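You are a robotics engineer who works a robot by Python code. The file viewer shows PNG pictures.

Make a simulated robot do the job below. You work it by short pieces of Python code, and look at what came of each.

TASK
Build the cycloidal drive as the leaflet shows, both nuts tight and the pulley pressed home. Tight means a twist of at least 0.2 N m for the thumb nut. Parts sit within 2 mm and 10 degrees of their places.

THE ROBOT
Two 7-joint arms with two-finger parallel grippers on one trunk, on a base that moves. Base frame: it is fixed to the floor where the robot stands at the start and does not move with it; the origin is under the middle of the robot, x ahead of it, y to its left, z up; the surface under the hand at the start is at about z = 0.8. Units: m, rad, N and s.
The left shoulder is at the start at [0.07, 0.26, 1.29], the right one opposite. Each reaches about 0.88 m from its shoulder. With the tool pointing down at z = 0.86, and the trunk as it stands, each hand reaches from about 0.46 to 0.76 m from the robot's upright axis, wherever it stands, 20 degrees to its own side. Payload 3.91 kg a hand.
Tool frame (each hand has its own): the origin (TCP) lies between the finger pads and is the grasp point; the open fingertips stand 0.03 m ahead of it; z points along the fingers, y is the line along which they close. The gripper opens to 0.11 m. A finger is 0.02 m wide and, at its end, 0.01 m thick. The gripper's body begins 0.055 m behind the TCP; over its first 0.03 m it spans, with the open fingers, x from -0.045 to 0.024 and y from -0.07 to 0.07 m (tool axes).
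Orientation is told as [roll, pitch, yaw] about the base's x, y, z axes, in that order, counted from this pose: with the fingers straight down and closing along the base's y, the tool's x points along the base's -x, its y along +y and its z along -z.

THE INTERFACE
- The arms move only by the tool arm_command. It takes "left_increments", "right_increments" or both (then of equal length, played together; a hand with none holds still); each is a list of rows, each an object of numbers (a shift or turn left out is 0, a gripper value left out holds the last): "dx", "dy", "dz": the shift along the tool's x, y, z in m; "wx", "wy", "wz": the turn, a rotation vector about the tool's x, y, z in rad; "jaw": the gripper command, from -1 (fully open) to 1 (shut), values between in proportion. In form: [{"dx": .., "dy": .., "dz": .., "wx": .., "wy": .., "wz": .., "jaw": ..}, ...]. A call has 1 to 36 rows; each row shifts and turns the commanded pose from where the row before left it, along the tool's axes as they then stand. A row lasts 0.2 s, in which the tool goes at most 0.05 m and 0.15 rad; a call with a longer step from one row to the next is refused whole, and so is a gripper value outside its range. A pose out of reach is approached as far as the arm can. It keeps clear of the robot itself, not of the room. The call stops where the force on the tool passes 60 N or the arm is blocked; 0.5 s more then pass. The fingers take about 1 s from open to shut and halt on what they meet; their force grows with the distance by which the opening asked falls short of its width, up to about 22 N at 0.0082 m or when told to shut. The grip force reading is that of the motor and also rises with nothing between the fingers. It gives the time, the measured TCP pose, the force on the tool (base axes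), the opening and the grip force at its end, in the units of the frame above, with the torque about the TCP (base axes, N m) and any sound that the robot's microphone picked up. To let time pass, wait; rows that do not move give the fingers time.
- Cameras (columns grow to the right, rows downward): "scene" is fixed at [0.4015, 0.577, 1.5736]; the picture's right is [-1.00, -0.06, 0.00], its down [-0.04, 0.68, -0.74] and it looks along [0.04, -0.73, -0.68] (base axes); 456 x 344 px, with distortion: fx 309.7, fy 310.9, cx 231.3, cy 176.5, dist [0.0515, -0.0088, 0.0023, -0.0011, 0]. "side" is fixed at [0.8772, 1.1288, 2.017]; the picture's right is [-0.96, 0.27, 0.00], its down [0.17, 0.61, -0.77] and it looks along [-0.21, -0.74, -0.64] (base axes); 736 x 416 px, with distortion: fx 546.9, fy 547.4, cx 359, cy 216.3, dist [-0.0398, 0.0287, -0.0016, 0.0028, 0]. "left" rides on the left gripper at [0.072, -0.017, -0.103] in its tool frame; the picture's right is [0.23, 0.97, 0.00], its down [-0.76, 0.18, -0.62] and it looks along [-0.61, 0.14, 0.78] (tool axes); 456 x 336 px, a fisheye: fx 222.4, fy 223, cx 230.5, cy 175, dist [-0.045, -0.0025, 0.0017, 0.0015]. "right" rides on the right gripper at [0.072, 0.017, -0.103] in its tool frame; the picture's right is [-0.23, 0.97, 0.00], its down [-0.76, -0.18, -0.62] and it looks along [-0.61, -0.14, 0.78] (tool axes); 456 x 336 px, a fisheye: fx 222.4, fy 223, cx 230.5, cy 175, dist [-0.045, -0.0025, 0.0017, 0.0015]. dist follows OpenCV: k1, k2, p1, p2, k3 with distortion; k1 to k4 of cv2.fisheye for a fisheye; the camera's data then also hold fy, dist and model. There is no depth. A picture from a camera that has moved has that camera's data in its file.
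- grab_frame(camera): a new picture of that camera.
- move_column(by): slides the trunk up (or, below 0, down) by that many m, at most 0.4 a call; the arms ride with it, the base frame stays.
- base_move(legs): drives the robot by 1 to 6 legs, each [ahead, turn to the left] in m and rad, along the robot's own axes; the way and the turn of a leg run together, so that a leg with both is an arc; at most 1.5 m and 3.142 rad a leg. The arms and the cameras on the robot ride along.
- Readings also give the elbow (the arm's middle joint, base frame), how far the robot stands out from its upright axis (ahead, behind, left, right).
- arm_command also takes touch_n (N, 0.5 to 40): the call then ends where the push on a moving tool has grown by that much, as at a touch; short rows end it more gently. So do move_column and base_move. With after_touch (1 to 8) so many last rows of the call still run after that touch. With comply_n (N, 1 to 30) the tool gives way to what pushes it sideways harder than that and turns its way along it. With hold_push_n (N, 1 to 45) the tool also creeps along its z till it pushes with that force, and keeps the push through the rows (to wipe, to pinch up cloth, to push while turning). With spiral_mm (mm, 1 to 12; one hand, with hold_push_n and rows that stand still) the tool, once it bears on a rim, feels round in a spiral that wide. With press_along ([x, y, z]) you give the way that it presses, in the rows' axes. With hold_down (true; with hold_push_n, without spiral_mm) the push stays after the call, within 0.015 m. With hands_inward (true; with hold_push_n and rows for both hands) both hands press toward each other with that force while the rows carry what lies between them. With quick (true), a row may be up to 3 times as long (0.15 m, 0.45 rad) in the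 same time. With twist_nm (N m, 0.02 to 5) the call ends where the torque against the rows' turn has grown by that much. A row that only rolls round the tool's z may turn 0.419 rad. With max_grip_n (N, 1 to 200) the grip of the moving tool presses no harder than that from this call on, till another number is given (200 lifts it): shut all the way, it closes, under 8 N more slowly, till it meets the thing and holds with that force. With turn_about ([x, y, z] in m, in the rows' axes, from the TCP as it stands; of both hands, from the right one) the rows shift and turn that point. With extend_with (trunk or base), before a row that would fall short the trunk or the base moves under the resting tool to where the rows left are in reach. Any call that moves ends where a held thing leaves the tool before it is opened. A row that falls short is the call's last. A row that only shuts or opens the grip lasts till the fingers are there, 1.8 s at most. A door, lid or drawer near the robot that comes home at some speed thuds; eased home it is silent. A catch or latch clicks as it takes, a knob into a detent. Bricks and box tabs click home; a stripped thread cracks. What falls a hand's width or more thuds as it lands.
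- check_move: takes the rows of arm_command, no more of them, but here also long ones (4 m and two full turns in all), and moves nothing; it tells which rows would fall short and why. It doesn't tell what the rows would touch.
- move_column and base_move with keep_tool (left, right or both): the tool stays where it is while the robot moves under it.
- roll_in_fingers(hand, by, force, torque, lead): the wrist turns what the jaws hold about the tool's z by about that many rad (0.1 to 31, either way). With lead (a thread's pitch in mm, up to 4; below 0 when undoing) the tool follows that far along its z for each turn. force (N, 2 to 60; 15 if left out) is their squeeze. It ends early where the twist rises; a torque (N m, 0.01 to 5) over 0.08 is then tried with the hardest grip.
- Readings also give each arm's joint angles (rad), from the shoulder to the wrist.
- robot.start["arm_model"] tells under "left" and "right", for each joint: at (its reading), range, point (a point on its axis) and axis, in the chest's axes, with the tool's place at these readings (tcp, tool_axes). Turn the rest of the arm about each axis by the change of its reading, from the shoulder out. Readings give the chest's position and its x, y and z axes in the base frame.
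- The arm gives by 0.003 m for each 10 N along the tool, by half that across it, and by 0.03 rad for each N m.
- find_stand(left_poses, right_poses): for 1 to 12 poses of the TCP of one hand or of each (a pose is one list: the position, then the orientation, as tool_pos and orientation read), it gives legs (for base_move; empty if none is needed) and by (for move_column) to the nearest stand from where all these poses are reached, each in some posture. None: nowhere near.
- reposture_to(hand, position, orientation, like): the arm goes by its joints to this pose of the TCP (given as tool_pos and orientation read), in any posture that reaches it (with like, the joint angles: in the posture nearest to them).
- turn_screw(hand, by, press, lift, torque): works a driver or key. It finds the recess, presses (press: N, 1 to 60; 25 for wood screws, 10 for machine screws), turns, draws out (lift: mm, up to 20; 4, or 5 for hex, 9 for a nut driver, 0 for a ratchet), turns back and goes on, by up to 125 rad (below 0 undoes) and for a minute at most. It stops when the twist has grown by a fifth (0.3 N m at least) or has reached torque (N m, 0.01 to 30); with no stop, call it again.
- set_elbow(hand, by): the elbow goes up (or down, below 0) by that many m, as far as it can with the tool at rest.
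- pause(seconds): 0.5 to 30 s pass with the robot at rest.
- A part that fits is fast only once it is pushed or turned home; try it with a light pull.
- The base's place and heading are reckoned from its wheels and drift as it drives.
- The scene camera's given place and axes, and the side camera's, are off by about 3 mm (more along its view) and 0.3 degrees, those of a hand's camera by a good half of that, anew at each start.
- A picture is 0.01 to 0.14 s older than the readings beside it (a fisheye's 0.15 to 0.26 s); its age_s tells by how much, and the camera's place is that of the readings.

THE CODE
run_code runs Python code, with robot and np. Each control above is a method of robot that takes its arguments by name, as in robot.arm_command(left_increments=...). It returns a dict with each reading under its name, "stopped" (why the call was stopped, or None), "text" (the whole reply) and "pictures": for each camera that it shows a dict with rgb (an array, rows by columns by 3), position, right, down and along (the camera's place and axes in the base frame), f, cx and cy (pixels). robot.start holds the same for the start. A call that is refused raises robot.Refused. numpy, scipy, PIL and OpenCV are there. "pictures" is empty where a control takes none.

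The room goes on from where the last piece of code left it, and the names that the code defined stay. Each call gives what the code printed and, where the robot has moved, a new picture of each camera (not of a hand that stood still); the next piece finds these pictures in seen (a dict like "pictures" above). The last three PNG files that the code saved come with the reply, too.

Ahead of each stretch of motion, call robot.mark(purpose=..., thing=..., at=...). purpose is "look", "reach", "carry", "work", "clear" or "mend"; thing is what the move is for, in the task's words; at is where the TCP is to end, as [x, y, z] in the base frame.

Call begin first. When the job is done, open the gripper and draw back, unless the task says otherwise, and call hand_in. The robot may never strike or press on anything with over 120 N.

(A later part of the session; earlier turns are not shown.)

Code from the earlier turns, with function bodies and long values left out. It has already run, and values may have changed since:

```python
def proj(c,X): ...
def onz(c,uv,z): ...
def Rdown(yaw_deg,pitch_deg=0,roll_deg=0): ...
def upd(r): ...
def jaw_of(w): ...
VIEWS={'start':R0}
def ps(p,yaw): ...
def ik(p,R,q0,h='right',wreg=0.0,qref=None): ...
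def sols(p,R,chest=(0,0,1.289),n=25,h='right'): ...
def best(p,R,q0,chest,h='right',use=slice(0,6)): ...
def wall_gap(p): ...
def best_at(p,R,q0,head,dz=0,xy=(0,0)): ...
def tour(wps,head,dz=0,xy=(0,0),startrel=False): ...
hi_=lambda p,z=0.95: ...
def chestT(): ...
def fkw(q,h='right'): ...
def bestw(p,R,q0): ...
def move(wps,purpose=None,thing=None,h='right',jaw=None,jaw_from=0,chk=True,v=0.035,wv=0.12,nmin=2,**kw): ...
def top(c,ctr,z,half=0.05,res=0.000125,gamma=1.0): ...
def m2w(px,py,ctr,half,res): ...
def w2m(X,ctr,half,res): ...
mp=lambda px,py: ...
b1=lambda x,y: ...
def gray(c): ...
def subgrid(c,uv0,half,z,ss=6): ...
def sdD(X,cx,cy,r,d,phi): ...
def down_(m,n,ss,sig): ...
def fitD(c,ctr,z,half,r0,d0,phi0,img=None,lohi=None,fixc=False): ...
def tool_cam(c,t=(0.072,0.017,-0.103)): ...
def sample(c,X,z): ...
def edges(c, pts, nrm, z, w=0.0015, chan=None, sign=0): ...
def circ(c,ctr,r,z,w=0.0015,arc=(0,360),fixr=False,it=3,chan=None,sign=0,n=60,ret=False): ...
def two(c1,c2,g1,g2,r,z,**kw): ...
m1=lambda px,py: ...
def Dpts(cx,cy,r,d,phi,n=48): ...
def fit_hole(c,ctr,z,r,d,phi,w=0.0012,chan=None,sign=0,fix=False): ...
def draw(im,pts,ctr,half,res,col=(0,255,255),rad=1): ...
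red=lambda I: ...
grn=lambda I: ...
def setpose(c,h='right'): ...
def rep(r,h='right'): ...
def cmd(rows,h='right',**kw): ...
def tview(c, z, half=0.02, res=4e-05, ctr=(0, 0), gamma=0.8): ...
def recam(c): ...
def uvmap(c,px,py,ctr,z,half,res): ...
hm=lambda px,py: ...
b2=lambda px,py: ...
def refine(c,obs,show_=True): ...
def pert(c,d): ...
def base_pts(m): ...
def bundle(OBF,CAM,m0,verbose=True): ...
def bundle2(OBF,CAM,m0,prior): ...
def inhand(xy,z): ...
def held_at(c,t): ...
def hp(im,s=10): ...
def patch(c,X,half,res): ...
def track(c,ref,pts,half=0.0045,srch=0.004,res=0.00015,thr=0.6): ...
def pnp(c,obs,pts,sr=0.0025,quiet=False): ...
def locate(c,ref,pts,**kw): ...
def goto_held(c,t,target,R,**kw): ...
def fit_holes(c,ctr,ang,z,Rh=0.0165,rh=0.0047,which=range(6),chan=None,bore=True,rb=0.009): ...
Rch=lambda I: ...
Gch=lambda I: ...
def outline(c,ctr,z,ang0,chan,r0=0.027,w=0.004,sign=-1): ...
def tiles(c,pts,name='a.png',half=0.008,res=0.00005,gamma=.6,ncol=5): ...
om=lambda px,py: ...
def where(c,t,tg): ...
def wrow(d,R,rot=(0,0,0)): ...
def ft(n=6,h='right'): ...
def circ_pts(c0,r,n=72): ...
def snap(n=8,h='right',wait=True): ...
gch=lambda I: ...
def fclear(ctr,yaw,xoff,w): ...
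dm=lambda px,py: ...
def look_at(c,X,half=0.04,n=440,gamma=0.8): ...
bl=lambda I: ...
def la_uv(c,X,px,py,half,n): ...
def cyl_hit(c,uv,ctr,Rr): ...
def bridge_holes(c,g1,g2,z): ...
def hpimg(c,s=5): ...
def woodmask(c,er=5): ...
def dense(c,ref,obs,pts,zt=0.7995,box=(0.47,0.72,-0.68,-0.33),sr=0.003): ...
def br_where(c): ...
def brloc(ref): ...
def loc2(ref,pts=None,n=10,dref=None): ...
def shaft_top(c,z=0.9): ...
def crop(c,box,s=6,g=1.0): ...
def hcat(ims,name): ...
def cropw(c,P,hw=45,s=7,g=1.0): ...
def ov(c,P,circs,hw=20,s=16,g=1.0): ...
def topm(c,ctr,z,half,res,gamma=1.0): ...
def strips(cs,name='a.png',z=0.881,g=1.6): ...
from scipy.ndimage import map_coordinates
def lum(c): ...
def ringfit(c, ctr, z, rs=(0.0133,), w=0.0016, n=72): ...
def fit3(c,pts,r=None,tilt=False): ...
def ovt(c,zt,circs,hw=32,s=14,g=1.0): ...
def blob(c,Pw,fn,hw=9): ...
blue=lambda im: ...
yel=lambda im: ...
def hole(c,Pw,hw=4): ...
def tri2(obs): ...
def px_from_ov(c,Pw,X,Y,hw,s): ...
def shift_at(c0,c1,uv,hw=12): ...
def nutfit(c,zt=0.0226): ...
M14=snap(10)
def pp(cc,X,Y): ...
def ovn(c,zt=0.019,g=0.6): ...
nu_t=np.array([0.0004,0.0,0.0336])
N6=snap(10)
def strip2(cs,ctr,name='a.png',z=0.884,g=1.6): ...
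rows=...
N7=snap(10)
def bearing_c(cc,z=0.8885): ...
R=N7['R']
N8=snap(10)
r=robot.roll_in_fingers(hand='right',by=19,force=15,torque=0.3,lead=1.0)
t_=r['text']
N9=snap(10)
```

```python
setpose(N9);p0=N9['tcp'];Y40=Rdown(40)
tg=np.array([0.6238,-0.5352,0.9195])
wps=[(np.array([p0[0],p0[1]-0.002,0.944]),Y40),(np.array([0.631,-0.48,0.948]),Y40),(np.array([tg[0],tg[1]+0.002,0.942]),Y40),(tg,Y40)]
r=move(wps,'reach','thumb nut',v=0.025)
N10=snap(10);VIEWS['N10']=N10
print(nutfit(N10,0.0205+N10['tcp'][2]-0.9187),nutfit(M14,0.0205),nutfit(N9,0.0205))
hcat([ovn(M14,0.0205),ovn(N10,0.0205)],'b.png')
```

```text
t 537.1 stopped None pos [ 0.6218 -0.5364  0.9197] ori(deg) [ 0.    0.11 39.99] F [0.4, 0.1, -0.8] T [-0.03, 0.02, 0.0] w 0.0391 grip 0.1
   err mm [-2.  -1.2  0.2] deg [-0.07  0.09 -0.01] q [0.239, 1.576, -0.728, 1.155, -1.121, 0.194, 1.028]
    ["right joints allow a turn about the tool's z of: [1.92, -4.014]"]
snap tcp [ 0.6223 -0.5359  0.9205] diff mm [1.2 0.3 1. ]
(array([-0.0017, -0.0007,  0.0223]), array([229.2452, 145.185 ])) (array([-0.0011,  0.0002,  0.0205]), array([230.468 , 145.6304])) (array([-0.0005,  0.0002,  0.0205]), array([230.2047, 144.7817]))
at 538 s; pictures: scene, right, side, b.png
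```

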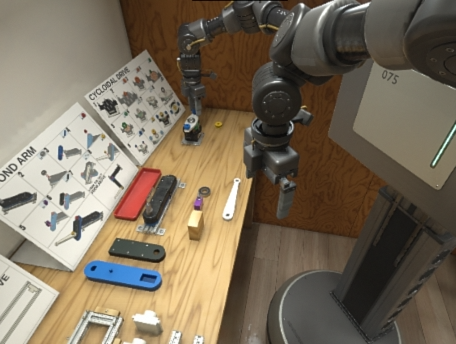

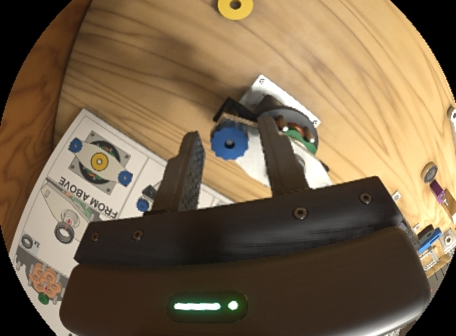

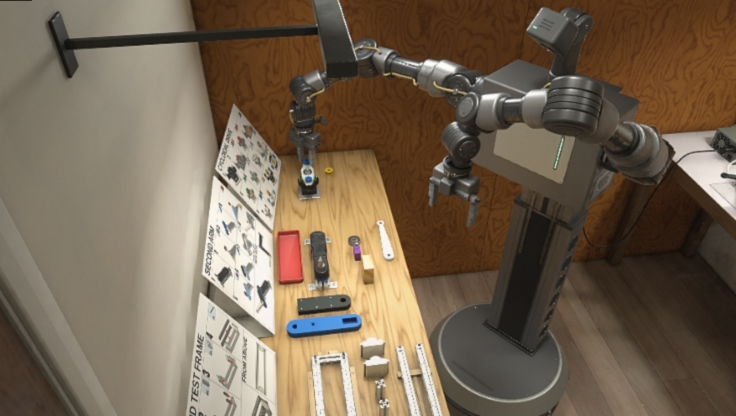

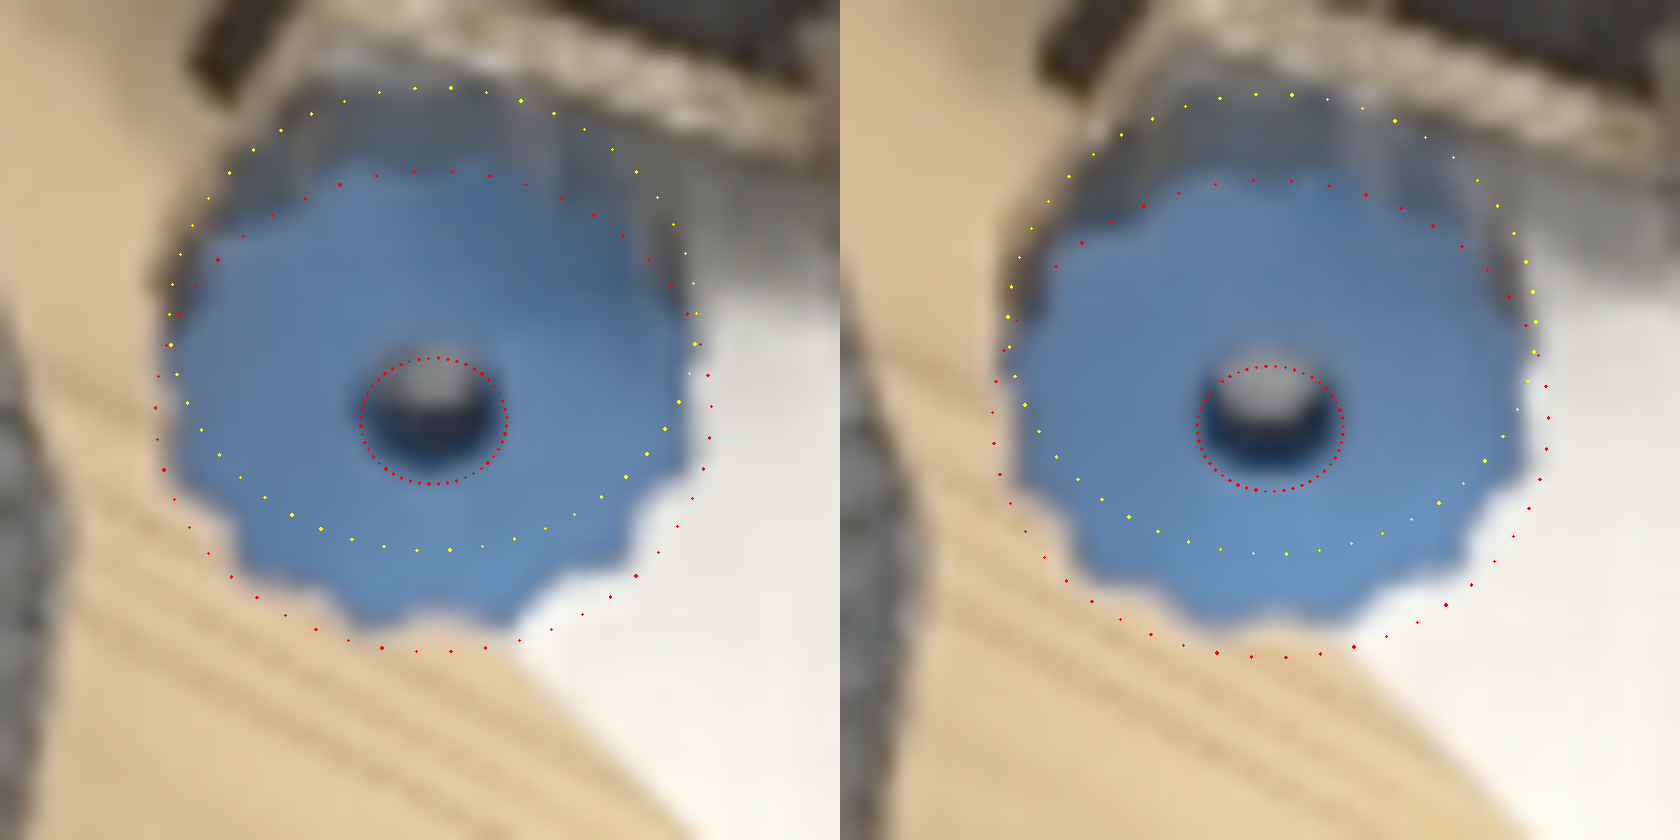

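```python
robot.mark(purpose='work',thing='thumb nut',at=[0.6228,-0.536,0.919])
r=cmd([{'dx':-0.0006,'dy':-0.0006,'dz':0.0007},{'jaw':1}])
ft(6)
r=cmd([{'wz':0.015}]*24,twist_nm=0.29)
F,T=ft(8)
N11=snap(8)
hcat([ovn(N10,0.0215),ovn(N11,0.021)],'b.png')
```

```text
t 538.3 stopped None pos [ 0.6231 -0.534   0.92  ] ori(deg) [-0.17  0.06 39.94] F [1.6, -0.2, -0.2] T [0.01, -0.03, -0.01] w 0.025 grip 21.7
    ["right joints allow a turn about the tool's z of: [1.92, -4.014]"]
F [1.5167 0.2    0.3   ] T [-0.075  -0.0517 -0.0167] +- [0.0194 0.0119 0.0364]
t 548.2 stopped stopped in row 20 (right hand): the torque grew by the amount asked; the commanded pose is now the measured one pos [ 0.6231 -0.5339  0.9198] ori(deg) [-0.29  0.06 24.12] F [-0.9, 1.3, 2.8] T [-0.03, -0.1, -0.06] w 0.0246 grip 21.9
    ["right joints allow a turn about the tool's z of: [1.571, -4.189]", 'stopped in row 20 (right hand): the torque grew by the amount asked; the commanded pose is now the measured one']
F [-0.0625  0.5125  0.7875] T [ 0.0088  0.005  -0.    ] +- [0.0512 0.0131 0.0246]
snap tcp [ 0.6228 -0.535   0.9196] diff mm [-0.6 -2.  -0.2]
at 553 s; pictures: scene, right, side, b.png
```

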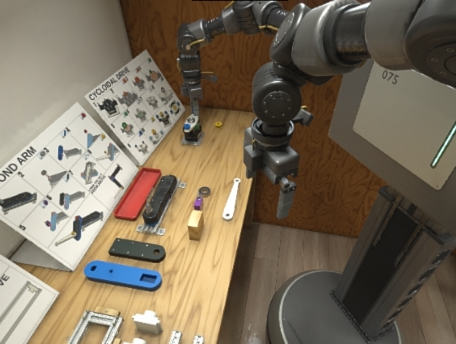

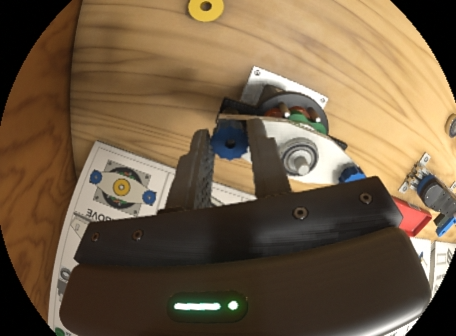

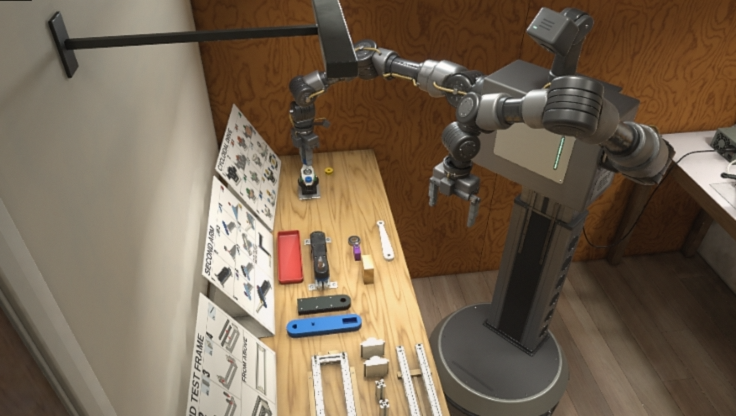

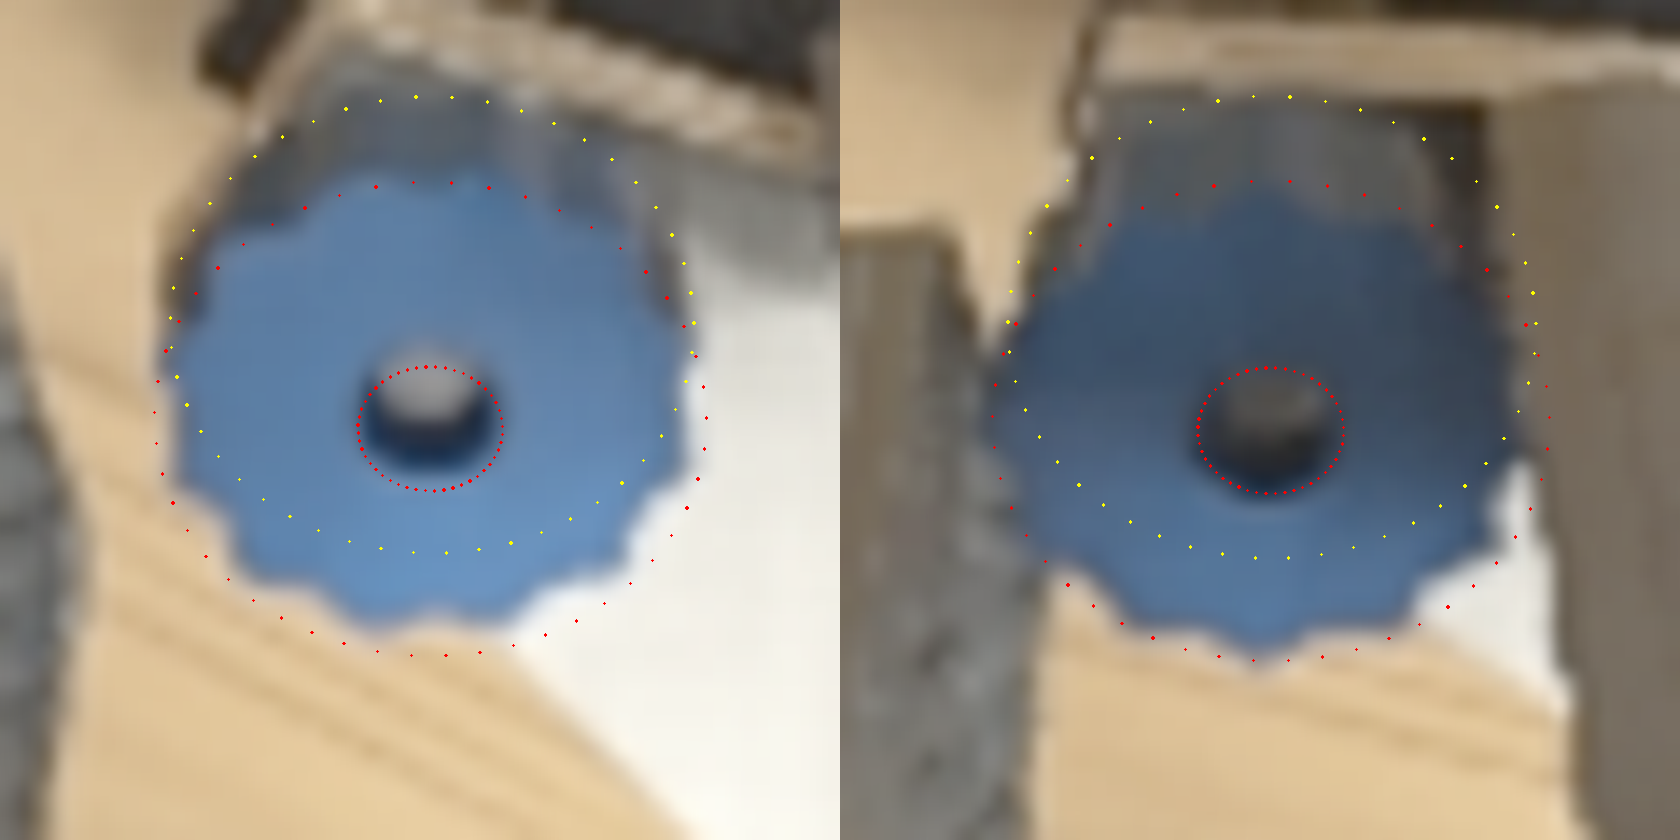

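```python
def lobes(c,zt):
    t,h_=nutfit(c,zt);t=t+np.array([0.0008,0,0]);w=c['tcp']+c['R']@t
    im=np.asarray(c['f32'] if 'f32' in c else c['rgb'],float);B=(im[...,2]-im[...,0])/(im.sum(2)+1)
    ang=np.radians(np.arange(0,360,2.));out=[]
    xt=c['R'][:,0];a0=np.arctan2(-xt[1],-xt[0])
    sel=np.abs((ang-a0+np.pi)%(2*np.pi)-np.pi)<np.radians(61)
    for a in ang[sel]:
        rr=np.linspace(0.0105,0.0140,15);q=np.array(proj(c,np.c_[w[0]+rr*np.cos(a),w[1]+rr*np.sin(a),np.full(15,w[2])]))
        out.append((map_coordinates(B,[q[:,1],q[:,0]],order=1)>0.03).astype(float).sum()*0+map_coordinates(B,[q[:,1],q[:,0]],order=1).mean())
    out=np.array(out);a=ang[sel];u=(a-a0+np.pi)%(2*np.pi)-np.pi
    A=np.c_[np.ones(len(a)),u,u**2,u**3,np.cos(12*a),np.sin(12*a)];x=np.linalg.lstsq(A,out,rcond=None)[0]
    return np.degrees(np.arctan2(x[5],x[4]))/12%30,np.hypot(x[4],x[5])
for nm,cc,zt in (('M14',M14,0.0205),('N10',N10,0.0215),('N11',N11,0.021)): print(nm,lobes(cc,zt))
```

```text
M14 (np.float64(13.444008314273491), np.float64(0.049614230884661485))
N10 (np.float64(14.112040276528376), np.float64(0.0420044051080119))
N11 (np.float64(9.769017208121696), np.float64(0.03545511910817734))
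at 553 s; pictures: none, as the robot has not moved
```

```python
robot.mark(purpose='work',thing='thumb nut',at=[0.6231,-0.534,0.9198])
r=cmd([{'wz':0.02}]*5)
Ts=[]
for i in range(8):
    q=robot.pause(seconds=0.5);Ts.append(q['right_torque'][2])
print(Ts,np.mean(Ts));upd(q)
N12=snap(8,wait=False);print(lobes(N12,0.021))
```

```text
t 554.0 stopped None pos [ 0.6234 -0.5338  0.9197] ori(deg) [-0.17  0.29 19.71] F [0.4, -2.0, 0.0] T [-0.01, 0.03, 0.35] w 0.0246 grip 21.5
    ["right joints allow a turn about the tool's z of: [1.571, -4.363]"]
[0.11, 0.31, 0.13, 0.05, 0.16, 0.21, 0.02, 0.09] 0.135
snap tcp [ 0.6232 -0.5344  0.9194] diff mm [-0.4 -1.1 -0.4]
(np.float64(4.717123158110417), np.float64(0.0337883450711666))
at 558 s; pictures: scene, right, side
```

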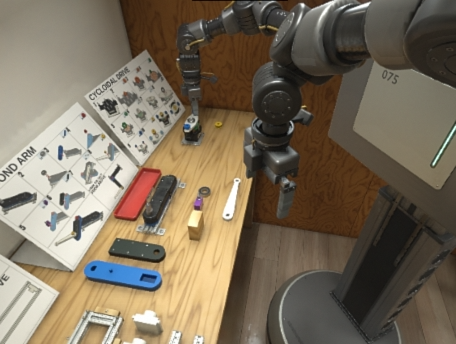

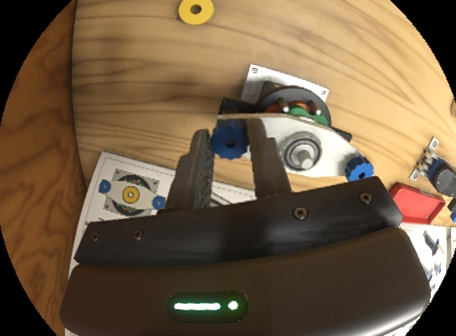

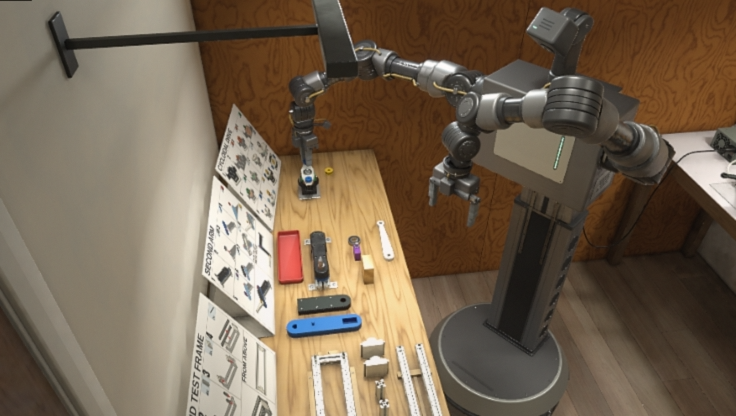

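```python
robot.mark(purpose='work',thing='thumb nut',at=[0.6231,-0.534,0.9198])
Ts=[]
for i in range(5):
    q=robot.arm_command(right_increments=[{'wz':0.02}]*2);Ts.append((q['time_s'],q['right_torque'][2],round(np.degrees(q['right_orientation'][2]),1),q['right_width']))
upd(q);print(Ts)
N13=snap(8);print(lobes(N13,0.021))
print([k for k in q.keys()])
```

```text
[(558.8, 0.27, np.float64(17.1), 0.0244), (559.6, 0.26, np.float64(14.6), 0.0252), (560.3, 0.26, np.float64(12.3), 0.0253), (560.9, 0.26, np.float64(10.4), 0.0249), (561.6, 0.21, np.float64(7.6), 0.0249)]
snap tcp [ 0.6244 -0.5349  0.9189] diff mm [-1.1 -0.4 -0.5]
(np.float64(5.198369157358481), np.float64(0.04714881639955486))
['stopped', 'text', 'time_s', 'left_tool_pos', 'left_orientation', 'left_ft_force', 'left_torque', 'left_width', 'left_finger_force', 'left_joint angles', 'left_elbow', 'right_tool_pos', 'right_orientation', 'right_ft_force', 'right_torque', 'right_width', 'right_finger_force', 'right_joint angles', 'right_elbow', "right joints allow a turn about the tool's z of", 'trunk travel left (down, up)', 'robot x, y, heading', 'stands out', 'chest position', 'chest axes', 'pictures']
at 562 s; pictures: scene, right, side
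```

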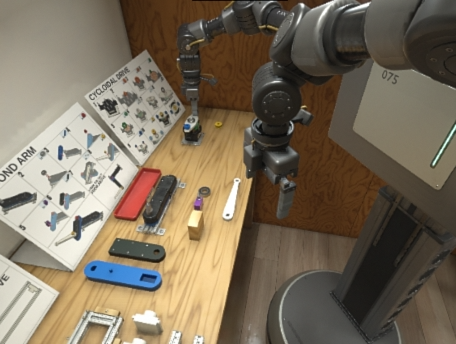

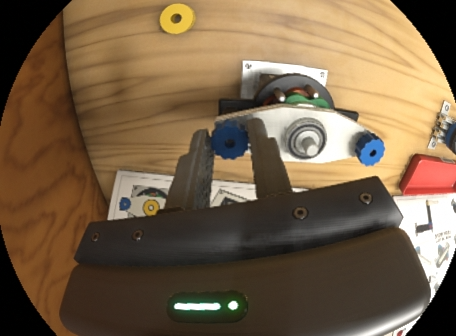

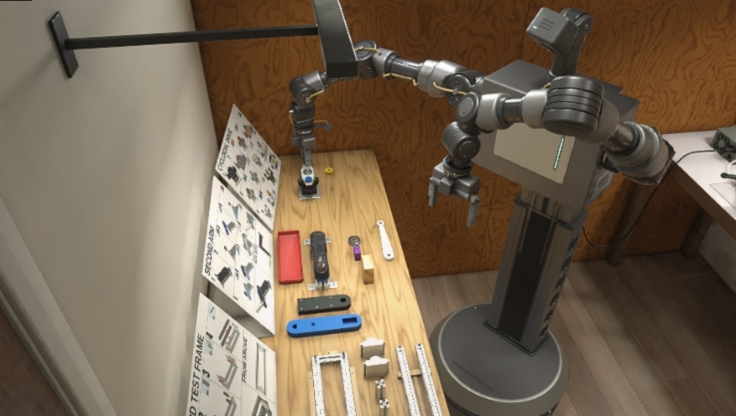

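```python
VIEWS['N13']=N13;VIEWS['N12']=N12;VIEWS['N11']=N11
def holeY(c,Pw,hw=6):
    uv=np.array(proj(c,np.array([Pw]))).reshape(-1,2)[0]
    for it in range(4):
        u,v=int(round(uv[0])),int(round(uv[1]))
        im=np.asarray(c['f32'] if 'f32' in c else c['rgb'],float)[v-hw:v+hw+1,u-hw:u+hw+1,0]
        top_=np.percentile(im,85);m=np.clip((top_-im)/(0.3*top_)-0.3,0,1)
        yy,xx=np.mgrid[-hw:hw+1,-hw:hw+1];m=m*(xx**2+yy**2<=(hw+0.5)**2)
        uv=np.array([u+(m*xx).sum()/m.sum(),v+(m*yy).sum()/m.sum()])
    return uv
obs=[]
for k in ('M5','M6','M8','M10','M11','M13','N8','N13'):
    cc=VIEWS[k];h_=holeY(cc,[0.530,-0.574,0.815],hw=7);obs.append((cc,h_));print(k,h_,onz(cc,h_,0.815))
PU=tri2(obs);print(PU)
cs=lambda w:[(w,0.015,w[2],'red'),(w,0.015,0.7995,'cyan'),(w,0.005,w[2],'red')]
hcat([ov(VIEWS[k],PU,cs(PU),hw=24,s=10) for k in ('M6','M8','M10','N8')],'a.png')
hcat([ov(VIEWS[k],[0.631,-0.4805,0.893],[],hw=30,s=15,g=1.2) for k in ('N13','N9')],'b.png')
```

```text
M5 [295.0977  34.4197] [[ 0.5357 -0.5755  0.815 ]]
M6 [301.7055  37.3671] [[ 0.5341 -0.5756  0.815 ]]
M8 [140.4708 105.8063] [[ 0.5339 -0.5744  0.815 ]]
M10 [137.0325 104.7113] [[ 0.5336 -0.574   0.815 ]]
M11 [306.07    38.6296] [[ 0.5352 -0.5753  0.815 ]]
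M13 [301.9852  34.5051] [[ 0.5343 -0.5758  0.815 ]]
N8 [ 83.6103 127.2512] [[ 0.5339 -0.5722  0.815 ]]
N13 [175.7702  18.0047] [[ 0.5348 -0.5746  0.815 ]]
[ 0.5338 -0.5752  0.8124]
at 562 s; pictures: a.png, b.png
```

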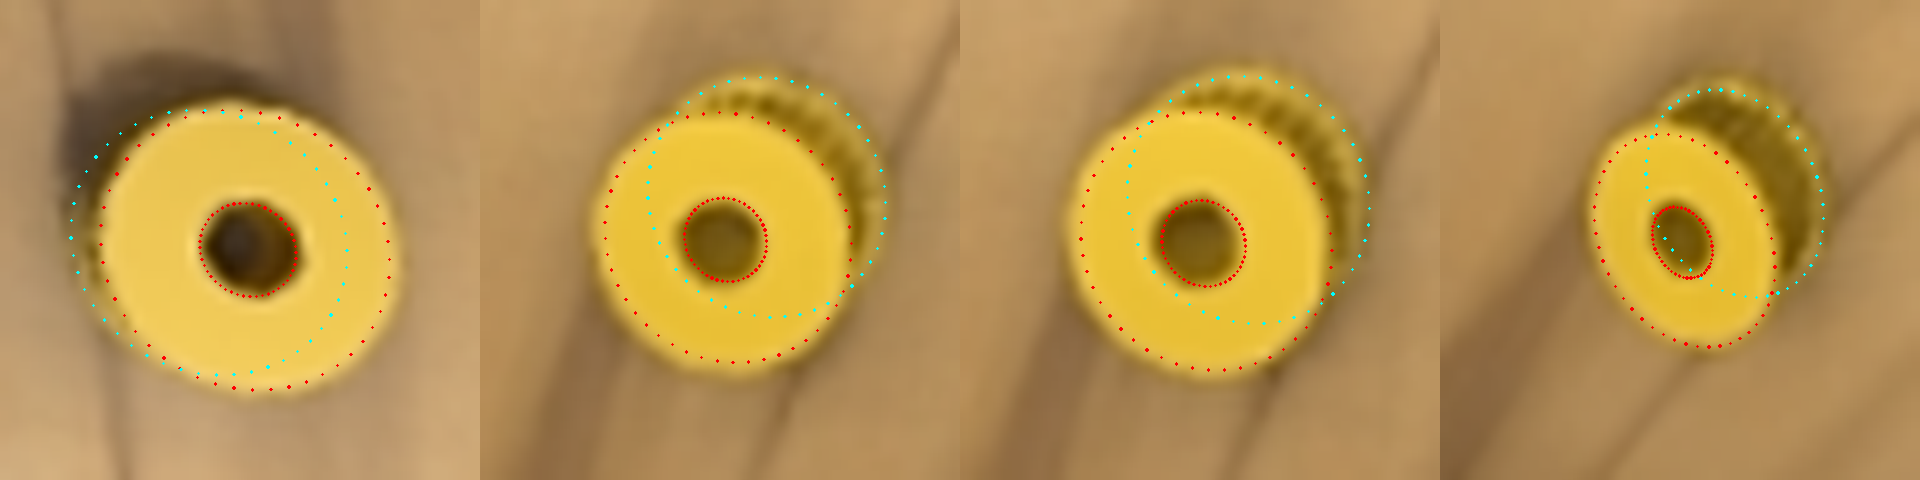

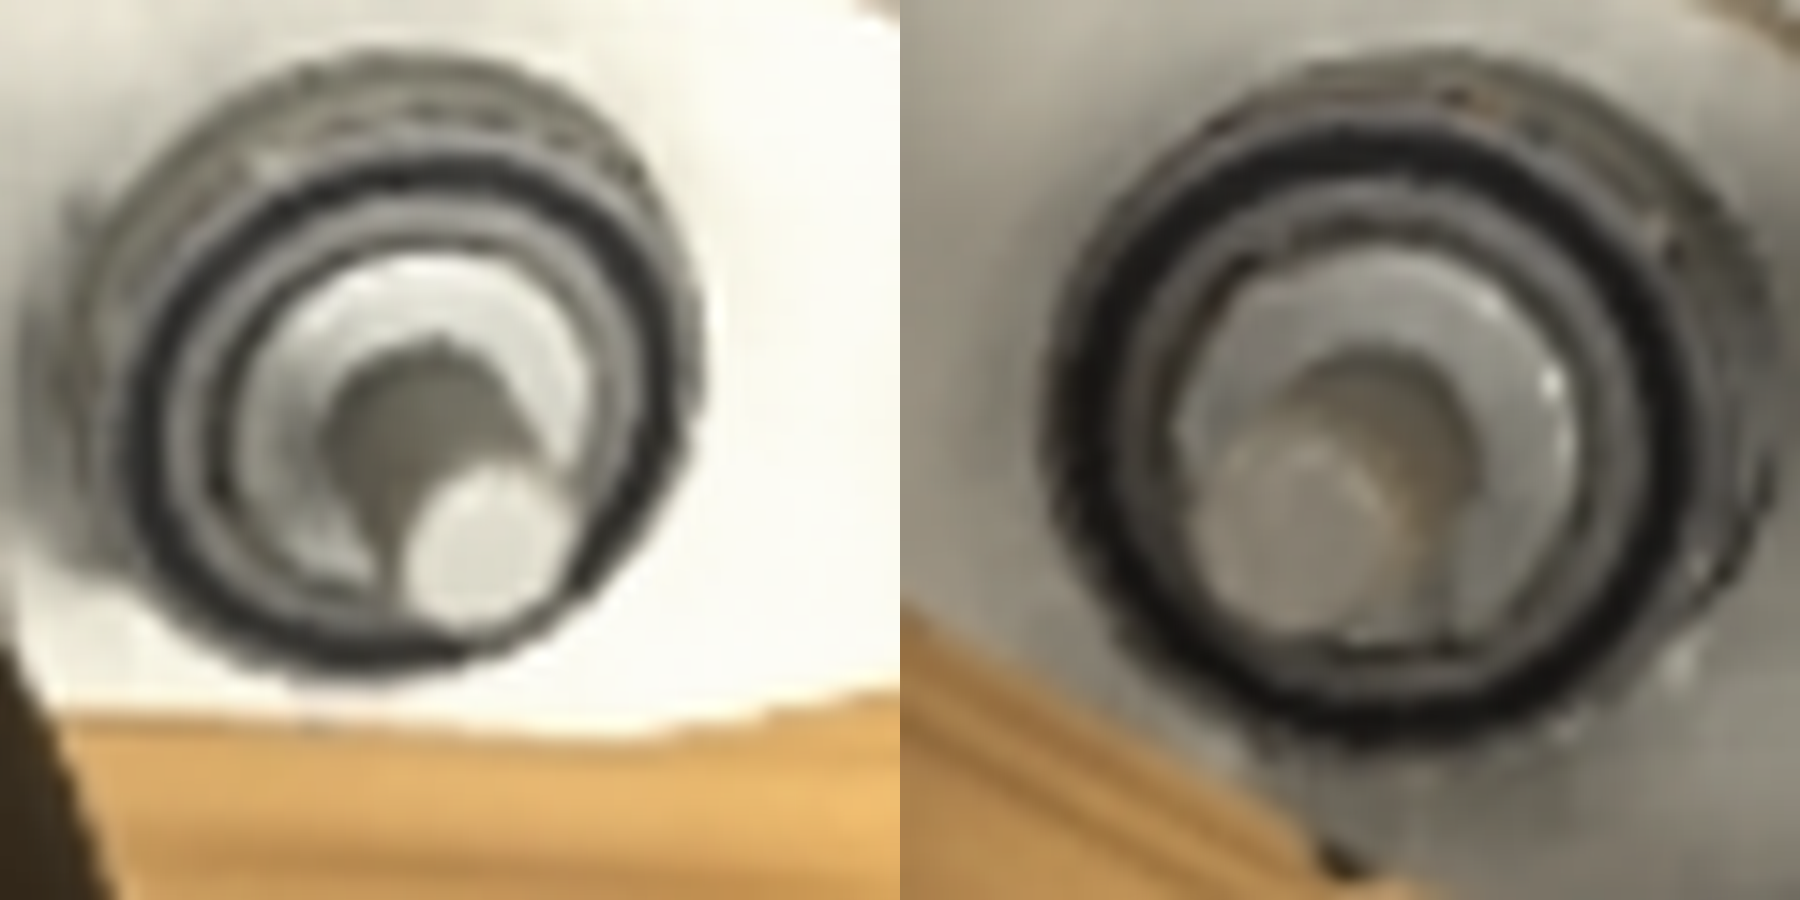

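```python
robot.mark(purpose='clear',thing='thumb nut',at=[0.6235,-0.5345,0.919])
r=cmd([{'jaw':jaw_of(0.046)}])
c=snap(3);setpose(c);p0=c['tcp'];Y7=Rdown(7.5)
wps=[(np.array([p0[0]-0.004,p0[1],0.942]),Y7),(np.array([0.555,-0.567,0.935]),Y7),(np.array([0.534,-0.575,0.895]),Y7),(np.array([0.534,-0.575,0.858]),Y7)]
r=move(wps,'reach','pulley',v=0.03)
P1=snap(8);VIEWS['P1']=P1
hp1=holeY(P1,[0.534,-0.575,0.8135],hw=10);w=np.array(onz(P1,hp1,0.8135)).reshape(3);print(w,tri2(obs+[(P1,hp1)]))
hcat([ov(P1,w,[(w,0.016,w[2],'red'),(w,0.016,0.7995,'cyan'),(w,0.0052,w[2],'red')],hw=36,s=13)],'b.png')
```

```text
t 562.9 stopped None pos [ 0.6241 -0.5352  0.9193] ori(deg) [-0.34  0.11  7.33] F [-0.3, 0.0, -0.4] T [0.03, 0.0, 0.0] w 0.046 grip 0.1
    ['right_mean force: [-0.5, 0.23, -0.54]', "right joints allow a turn about the tool's z of: [1.396, -4.538]"]
snap tcp [ 0.624  -0.5352  0.9186] diff mm [-0.  -0.4 -1.2]
t 565.7 stopped None pos [ 0.5331 -0.5747  0.8568] ori(deg) [-0.34  0.23  7.33] F [-0.7, 0.3, 0.3] T [0.0, 0.04, -0.02] w 0.046 grip 0.1
   err mm [-0.9  0.3 -1.2] deg [-0.37  0.18 -0.17] q [0.227, 1.684, -1.316, 1.365, -0.506, 0.288, 1.843]
    ["right joints allow a turn about the tool's z of: [1.222, -5.236]"]
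snap tcp [ 0.5326 -0.5746  0.8572] diff mm [-1.5  0.5  0.4]
[ 0.5314 -0.5752  0.8135] [ 0.5335 -0.5753  0.8116]
at 566 s; pictures: scene, right, side, b.png
```

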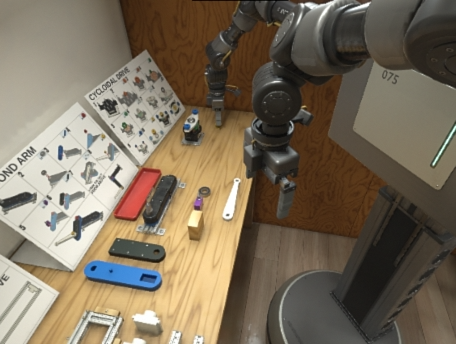

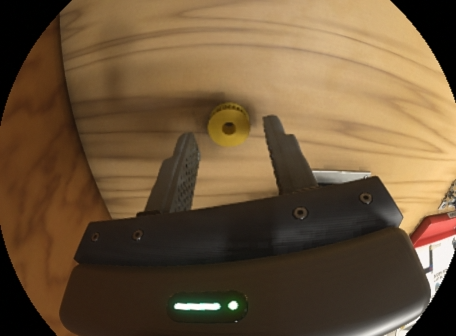

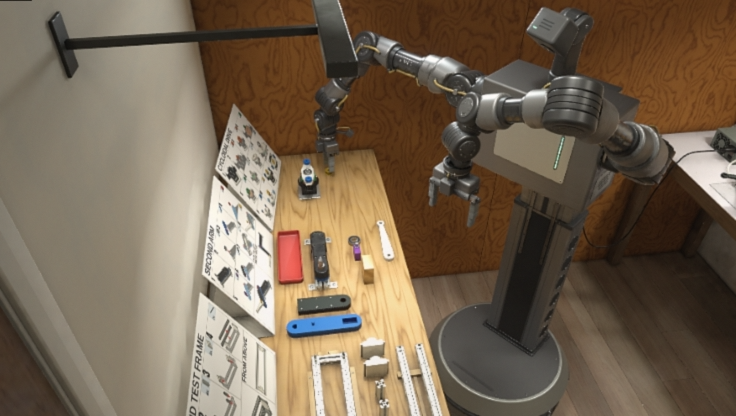

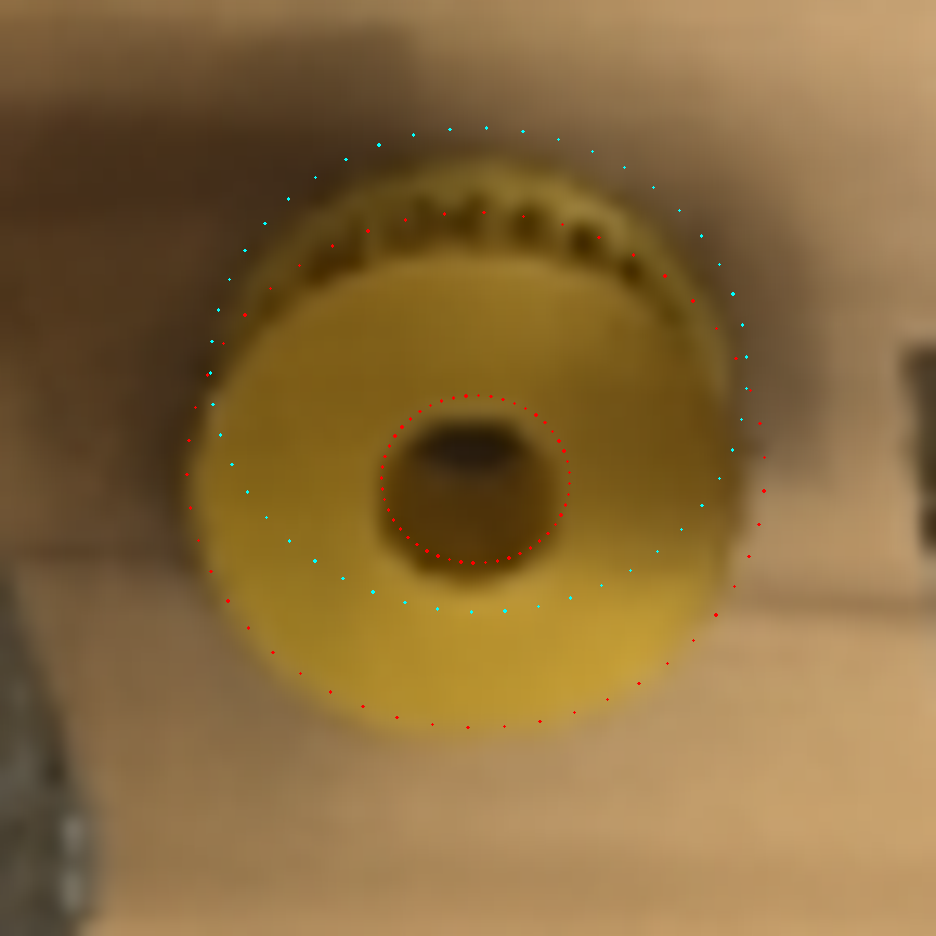

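```python
def pulfit(c,w,z):
    ctr=np.array(w[:2])
    o1=circ(c,ctr,0.0052,z,w=0.0018,chan=Rch);o1=circ(c,o1[0],o1[1],z,w=0.001,chan=Rch)
    return o1
for z in (0.8135,0.8155):
    o=pulfit(P1,(0.533,-0.5748),z);print(z,o)
w=np.r_[o[0],0.8155]
hcat([ov(P1,w,[(w,0.015,w[2],'red'),(w,0.015,0.7995,'cyan'),(w,o[1],w[2],'red')],hw=36,s=13)],'a.png')
setpose(P1)
r=move([(np.array([w[0],w[1],0.845]),Y7),(np.array([w[0],w[1],0.8325]),Y7)],'reach','pulley',v=0.02)
P2=snap(8);VIEWS['P2']=P2
o=pulfit(P2,w,0.8155);w2=np.r_[o[0],0.8155];print(o,P2['R'].T@(w2-P2['tcp']))
hcat([ov(P2,w2,[(w2,0.015,w2[2],'red'),(w2,0.015,0.7995,'cyan'),(w2,o[1],w2[2],'red')],hw=40,s=12)],'b.png')
```

```text
0.8135 (array([ 0.5328, -0.5758]), np.float64(0.005069737030802247), 0.08562175419161958)
0.8155 (array([ 0.5318, -0.5756]), np.float64(0.004999518178173328), 0.08446178456882)
t 567.4 stopped None pos [ 0.5328 -0.5756  0.8336] ori(deg) [0.17 0.11 7.45] F [-0.4, -0.2, -0.3] T [-0.01, 0.01, -0.01] w 0.046 grip 0.1
   err mm [1.03 0.03 1.1 ] deg [ 0.16  0.14 -0.05] q [0.215, 1.627, -1.33, 1.3, -0.478, 0.302, 1.834]
    ["right joints allow a turn about the tool's z of: [1.047, -4.887]"]
snap tcp [ 0.5321 -0.5742  0.8345] diff mm [-0.6  1.6 -0.1]
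(array([ 0.5322, -0.5748]), np.float64(0.005006055624202574), 0.053355176617850525) [-0.     -0.0007  0.019 ]
at 568 s; pictures: scene, right, side, a.png, b.png
```

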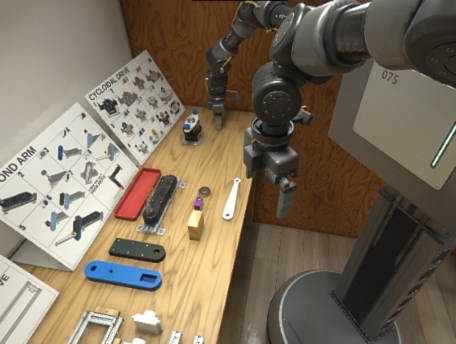

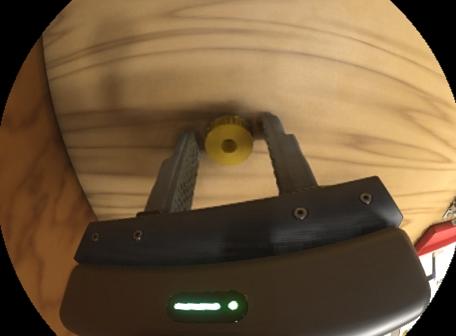

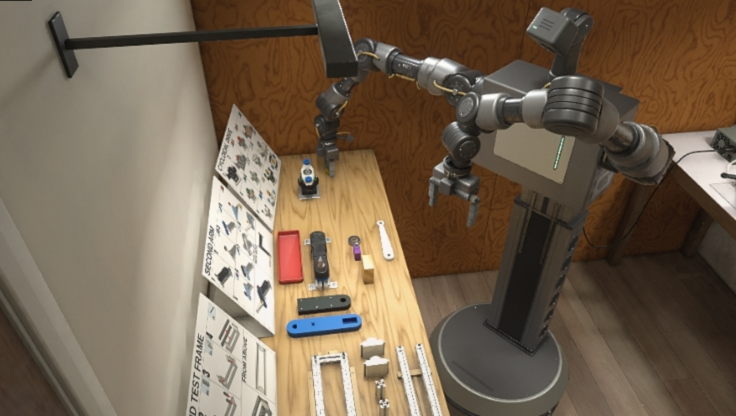

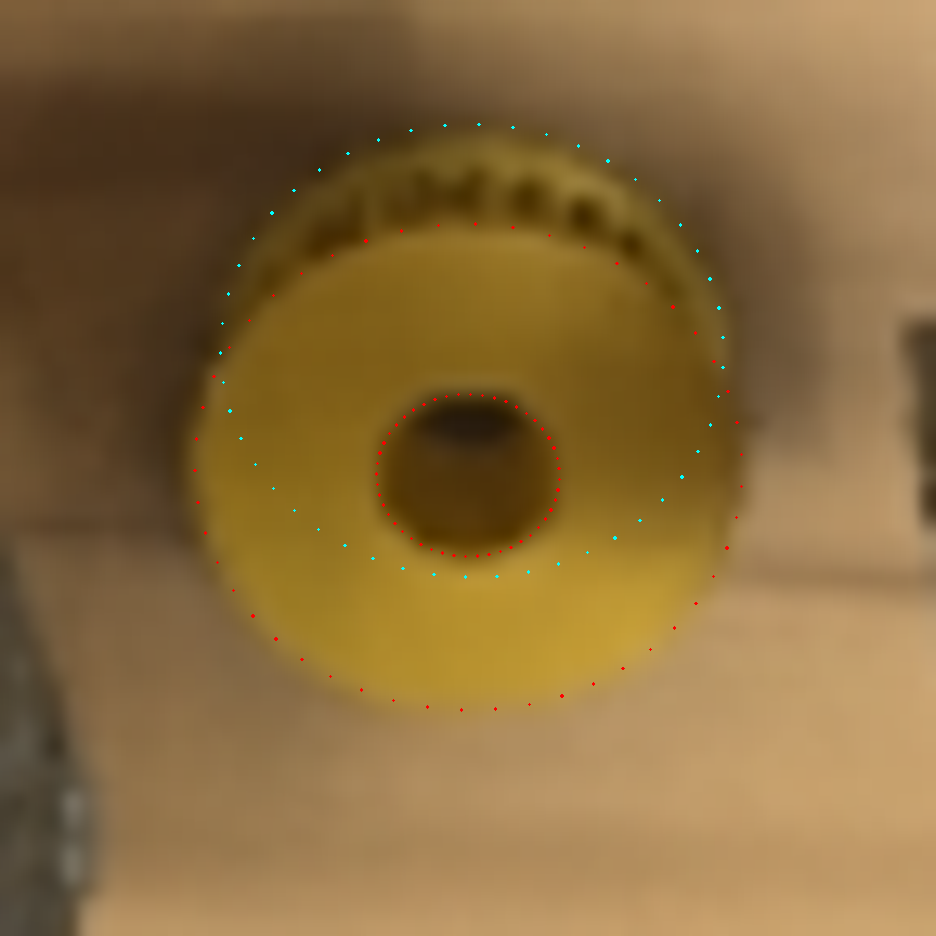

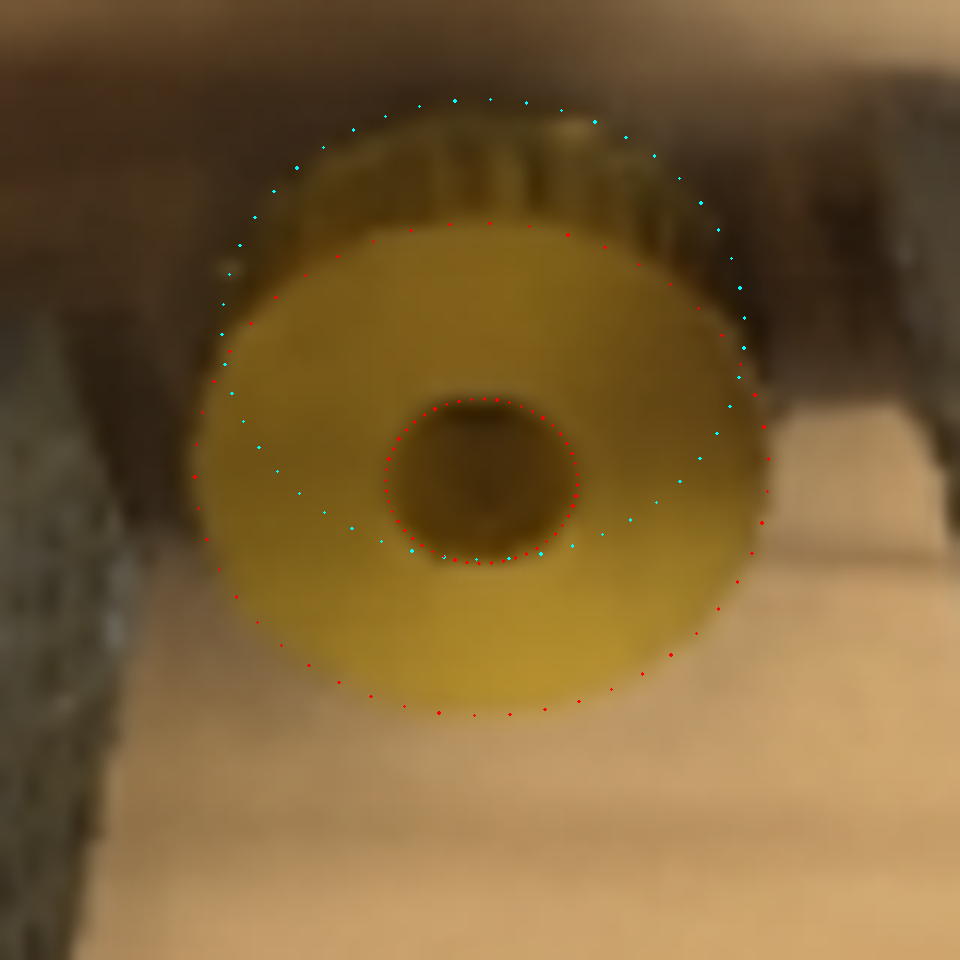

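```python
robot.mark(purpose='reach',thing='pulley',at=[0.5325,-0.5755,0.8305])
rows=[{'dy':-0.0006,'dz':0.001}]+[{'dz':0.001}]*5+[{'dz':-0.0006},{'jaw':1}]
r=cmd(rows,touch_n=2,after_touch=2)
ft(5)
P3=snap(8);VIEWS['P3']=P3
for zt in (0.0145,0.0155,0.0165):
    z=P3['tcp'][2]-zt;o=pulfit(P3,w2,z);w3=np.r_[o[0],z];print(zt,o,P3['R'].T@(w3-P3['tcp']),circ(P3,o[0],0.015,z,w=0.001,chan=Rch,arc=(0,360))[1:])
z=P3['tcp'][2]-0.0155;o=pulfit(P3,w2,z);w3=np.r_[o[0],z]
hcat([ov(P3,w3,[(w3,0.015,w3[2],'red'),(w3,0.015,w3[2]-0.015,'cyan'),(w3,o[1],w3[2],'red')],hw=40,s=12,g=0.7)],'b.png')
```

```text
t 570.5 stopped None pos [ 0.5331 -0.5747  0.8299] ori(deg) [ 0.17 -0.17  7.39] F [1.4, -0.4, -0.3] T [0.01, 0.01, 0.0] w 0.0291 grip 22.1
    ["right joints allow a turn about the tool's z of: [1.047, -4.887]", 'a touch in row 5; it went on from row 7']
F [-0.12 -0.    0.08] T [-0.008  0.008  0.01 ] +- [0.0087 0.0095 0.0057]
snap tcp [ 0.5319 -0.5751  0.8305] diff mm [-2.6 -1.1  1.5]
0.0145 (array([ 0.5321, -0.5746]), np.float64(0.004983997058282514), 0.17567822910265374) [-0.0002  0.0005  0.0145] (np.float64(0.014989103285568801), 0.12171254673211997)
0.0155 (array([ 0.5328, -0.5747]), np.float64(0.005027640025481623), 0.17753913193707854) [-0.0009  0.0003  0.0155] (np.float64(0.015119664129963312), 0.1223082986169312)
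0.0165 (array([ 0.5334, -0.5747]), np.float64(0.005071290294037266), 0.17897133572951923) [-0.0015  0.0002  0.0165] (np.float64(0.015250184328298217), 0.12324783942105716)
at 574 s; pictures: scene, right, side, b.png
```

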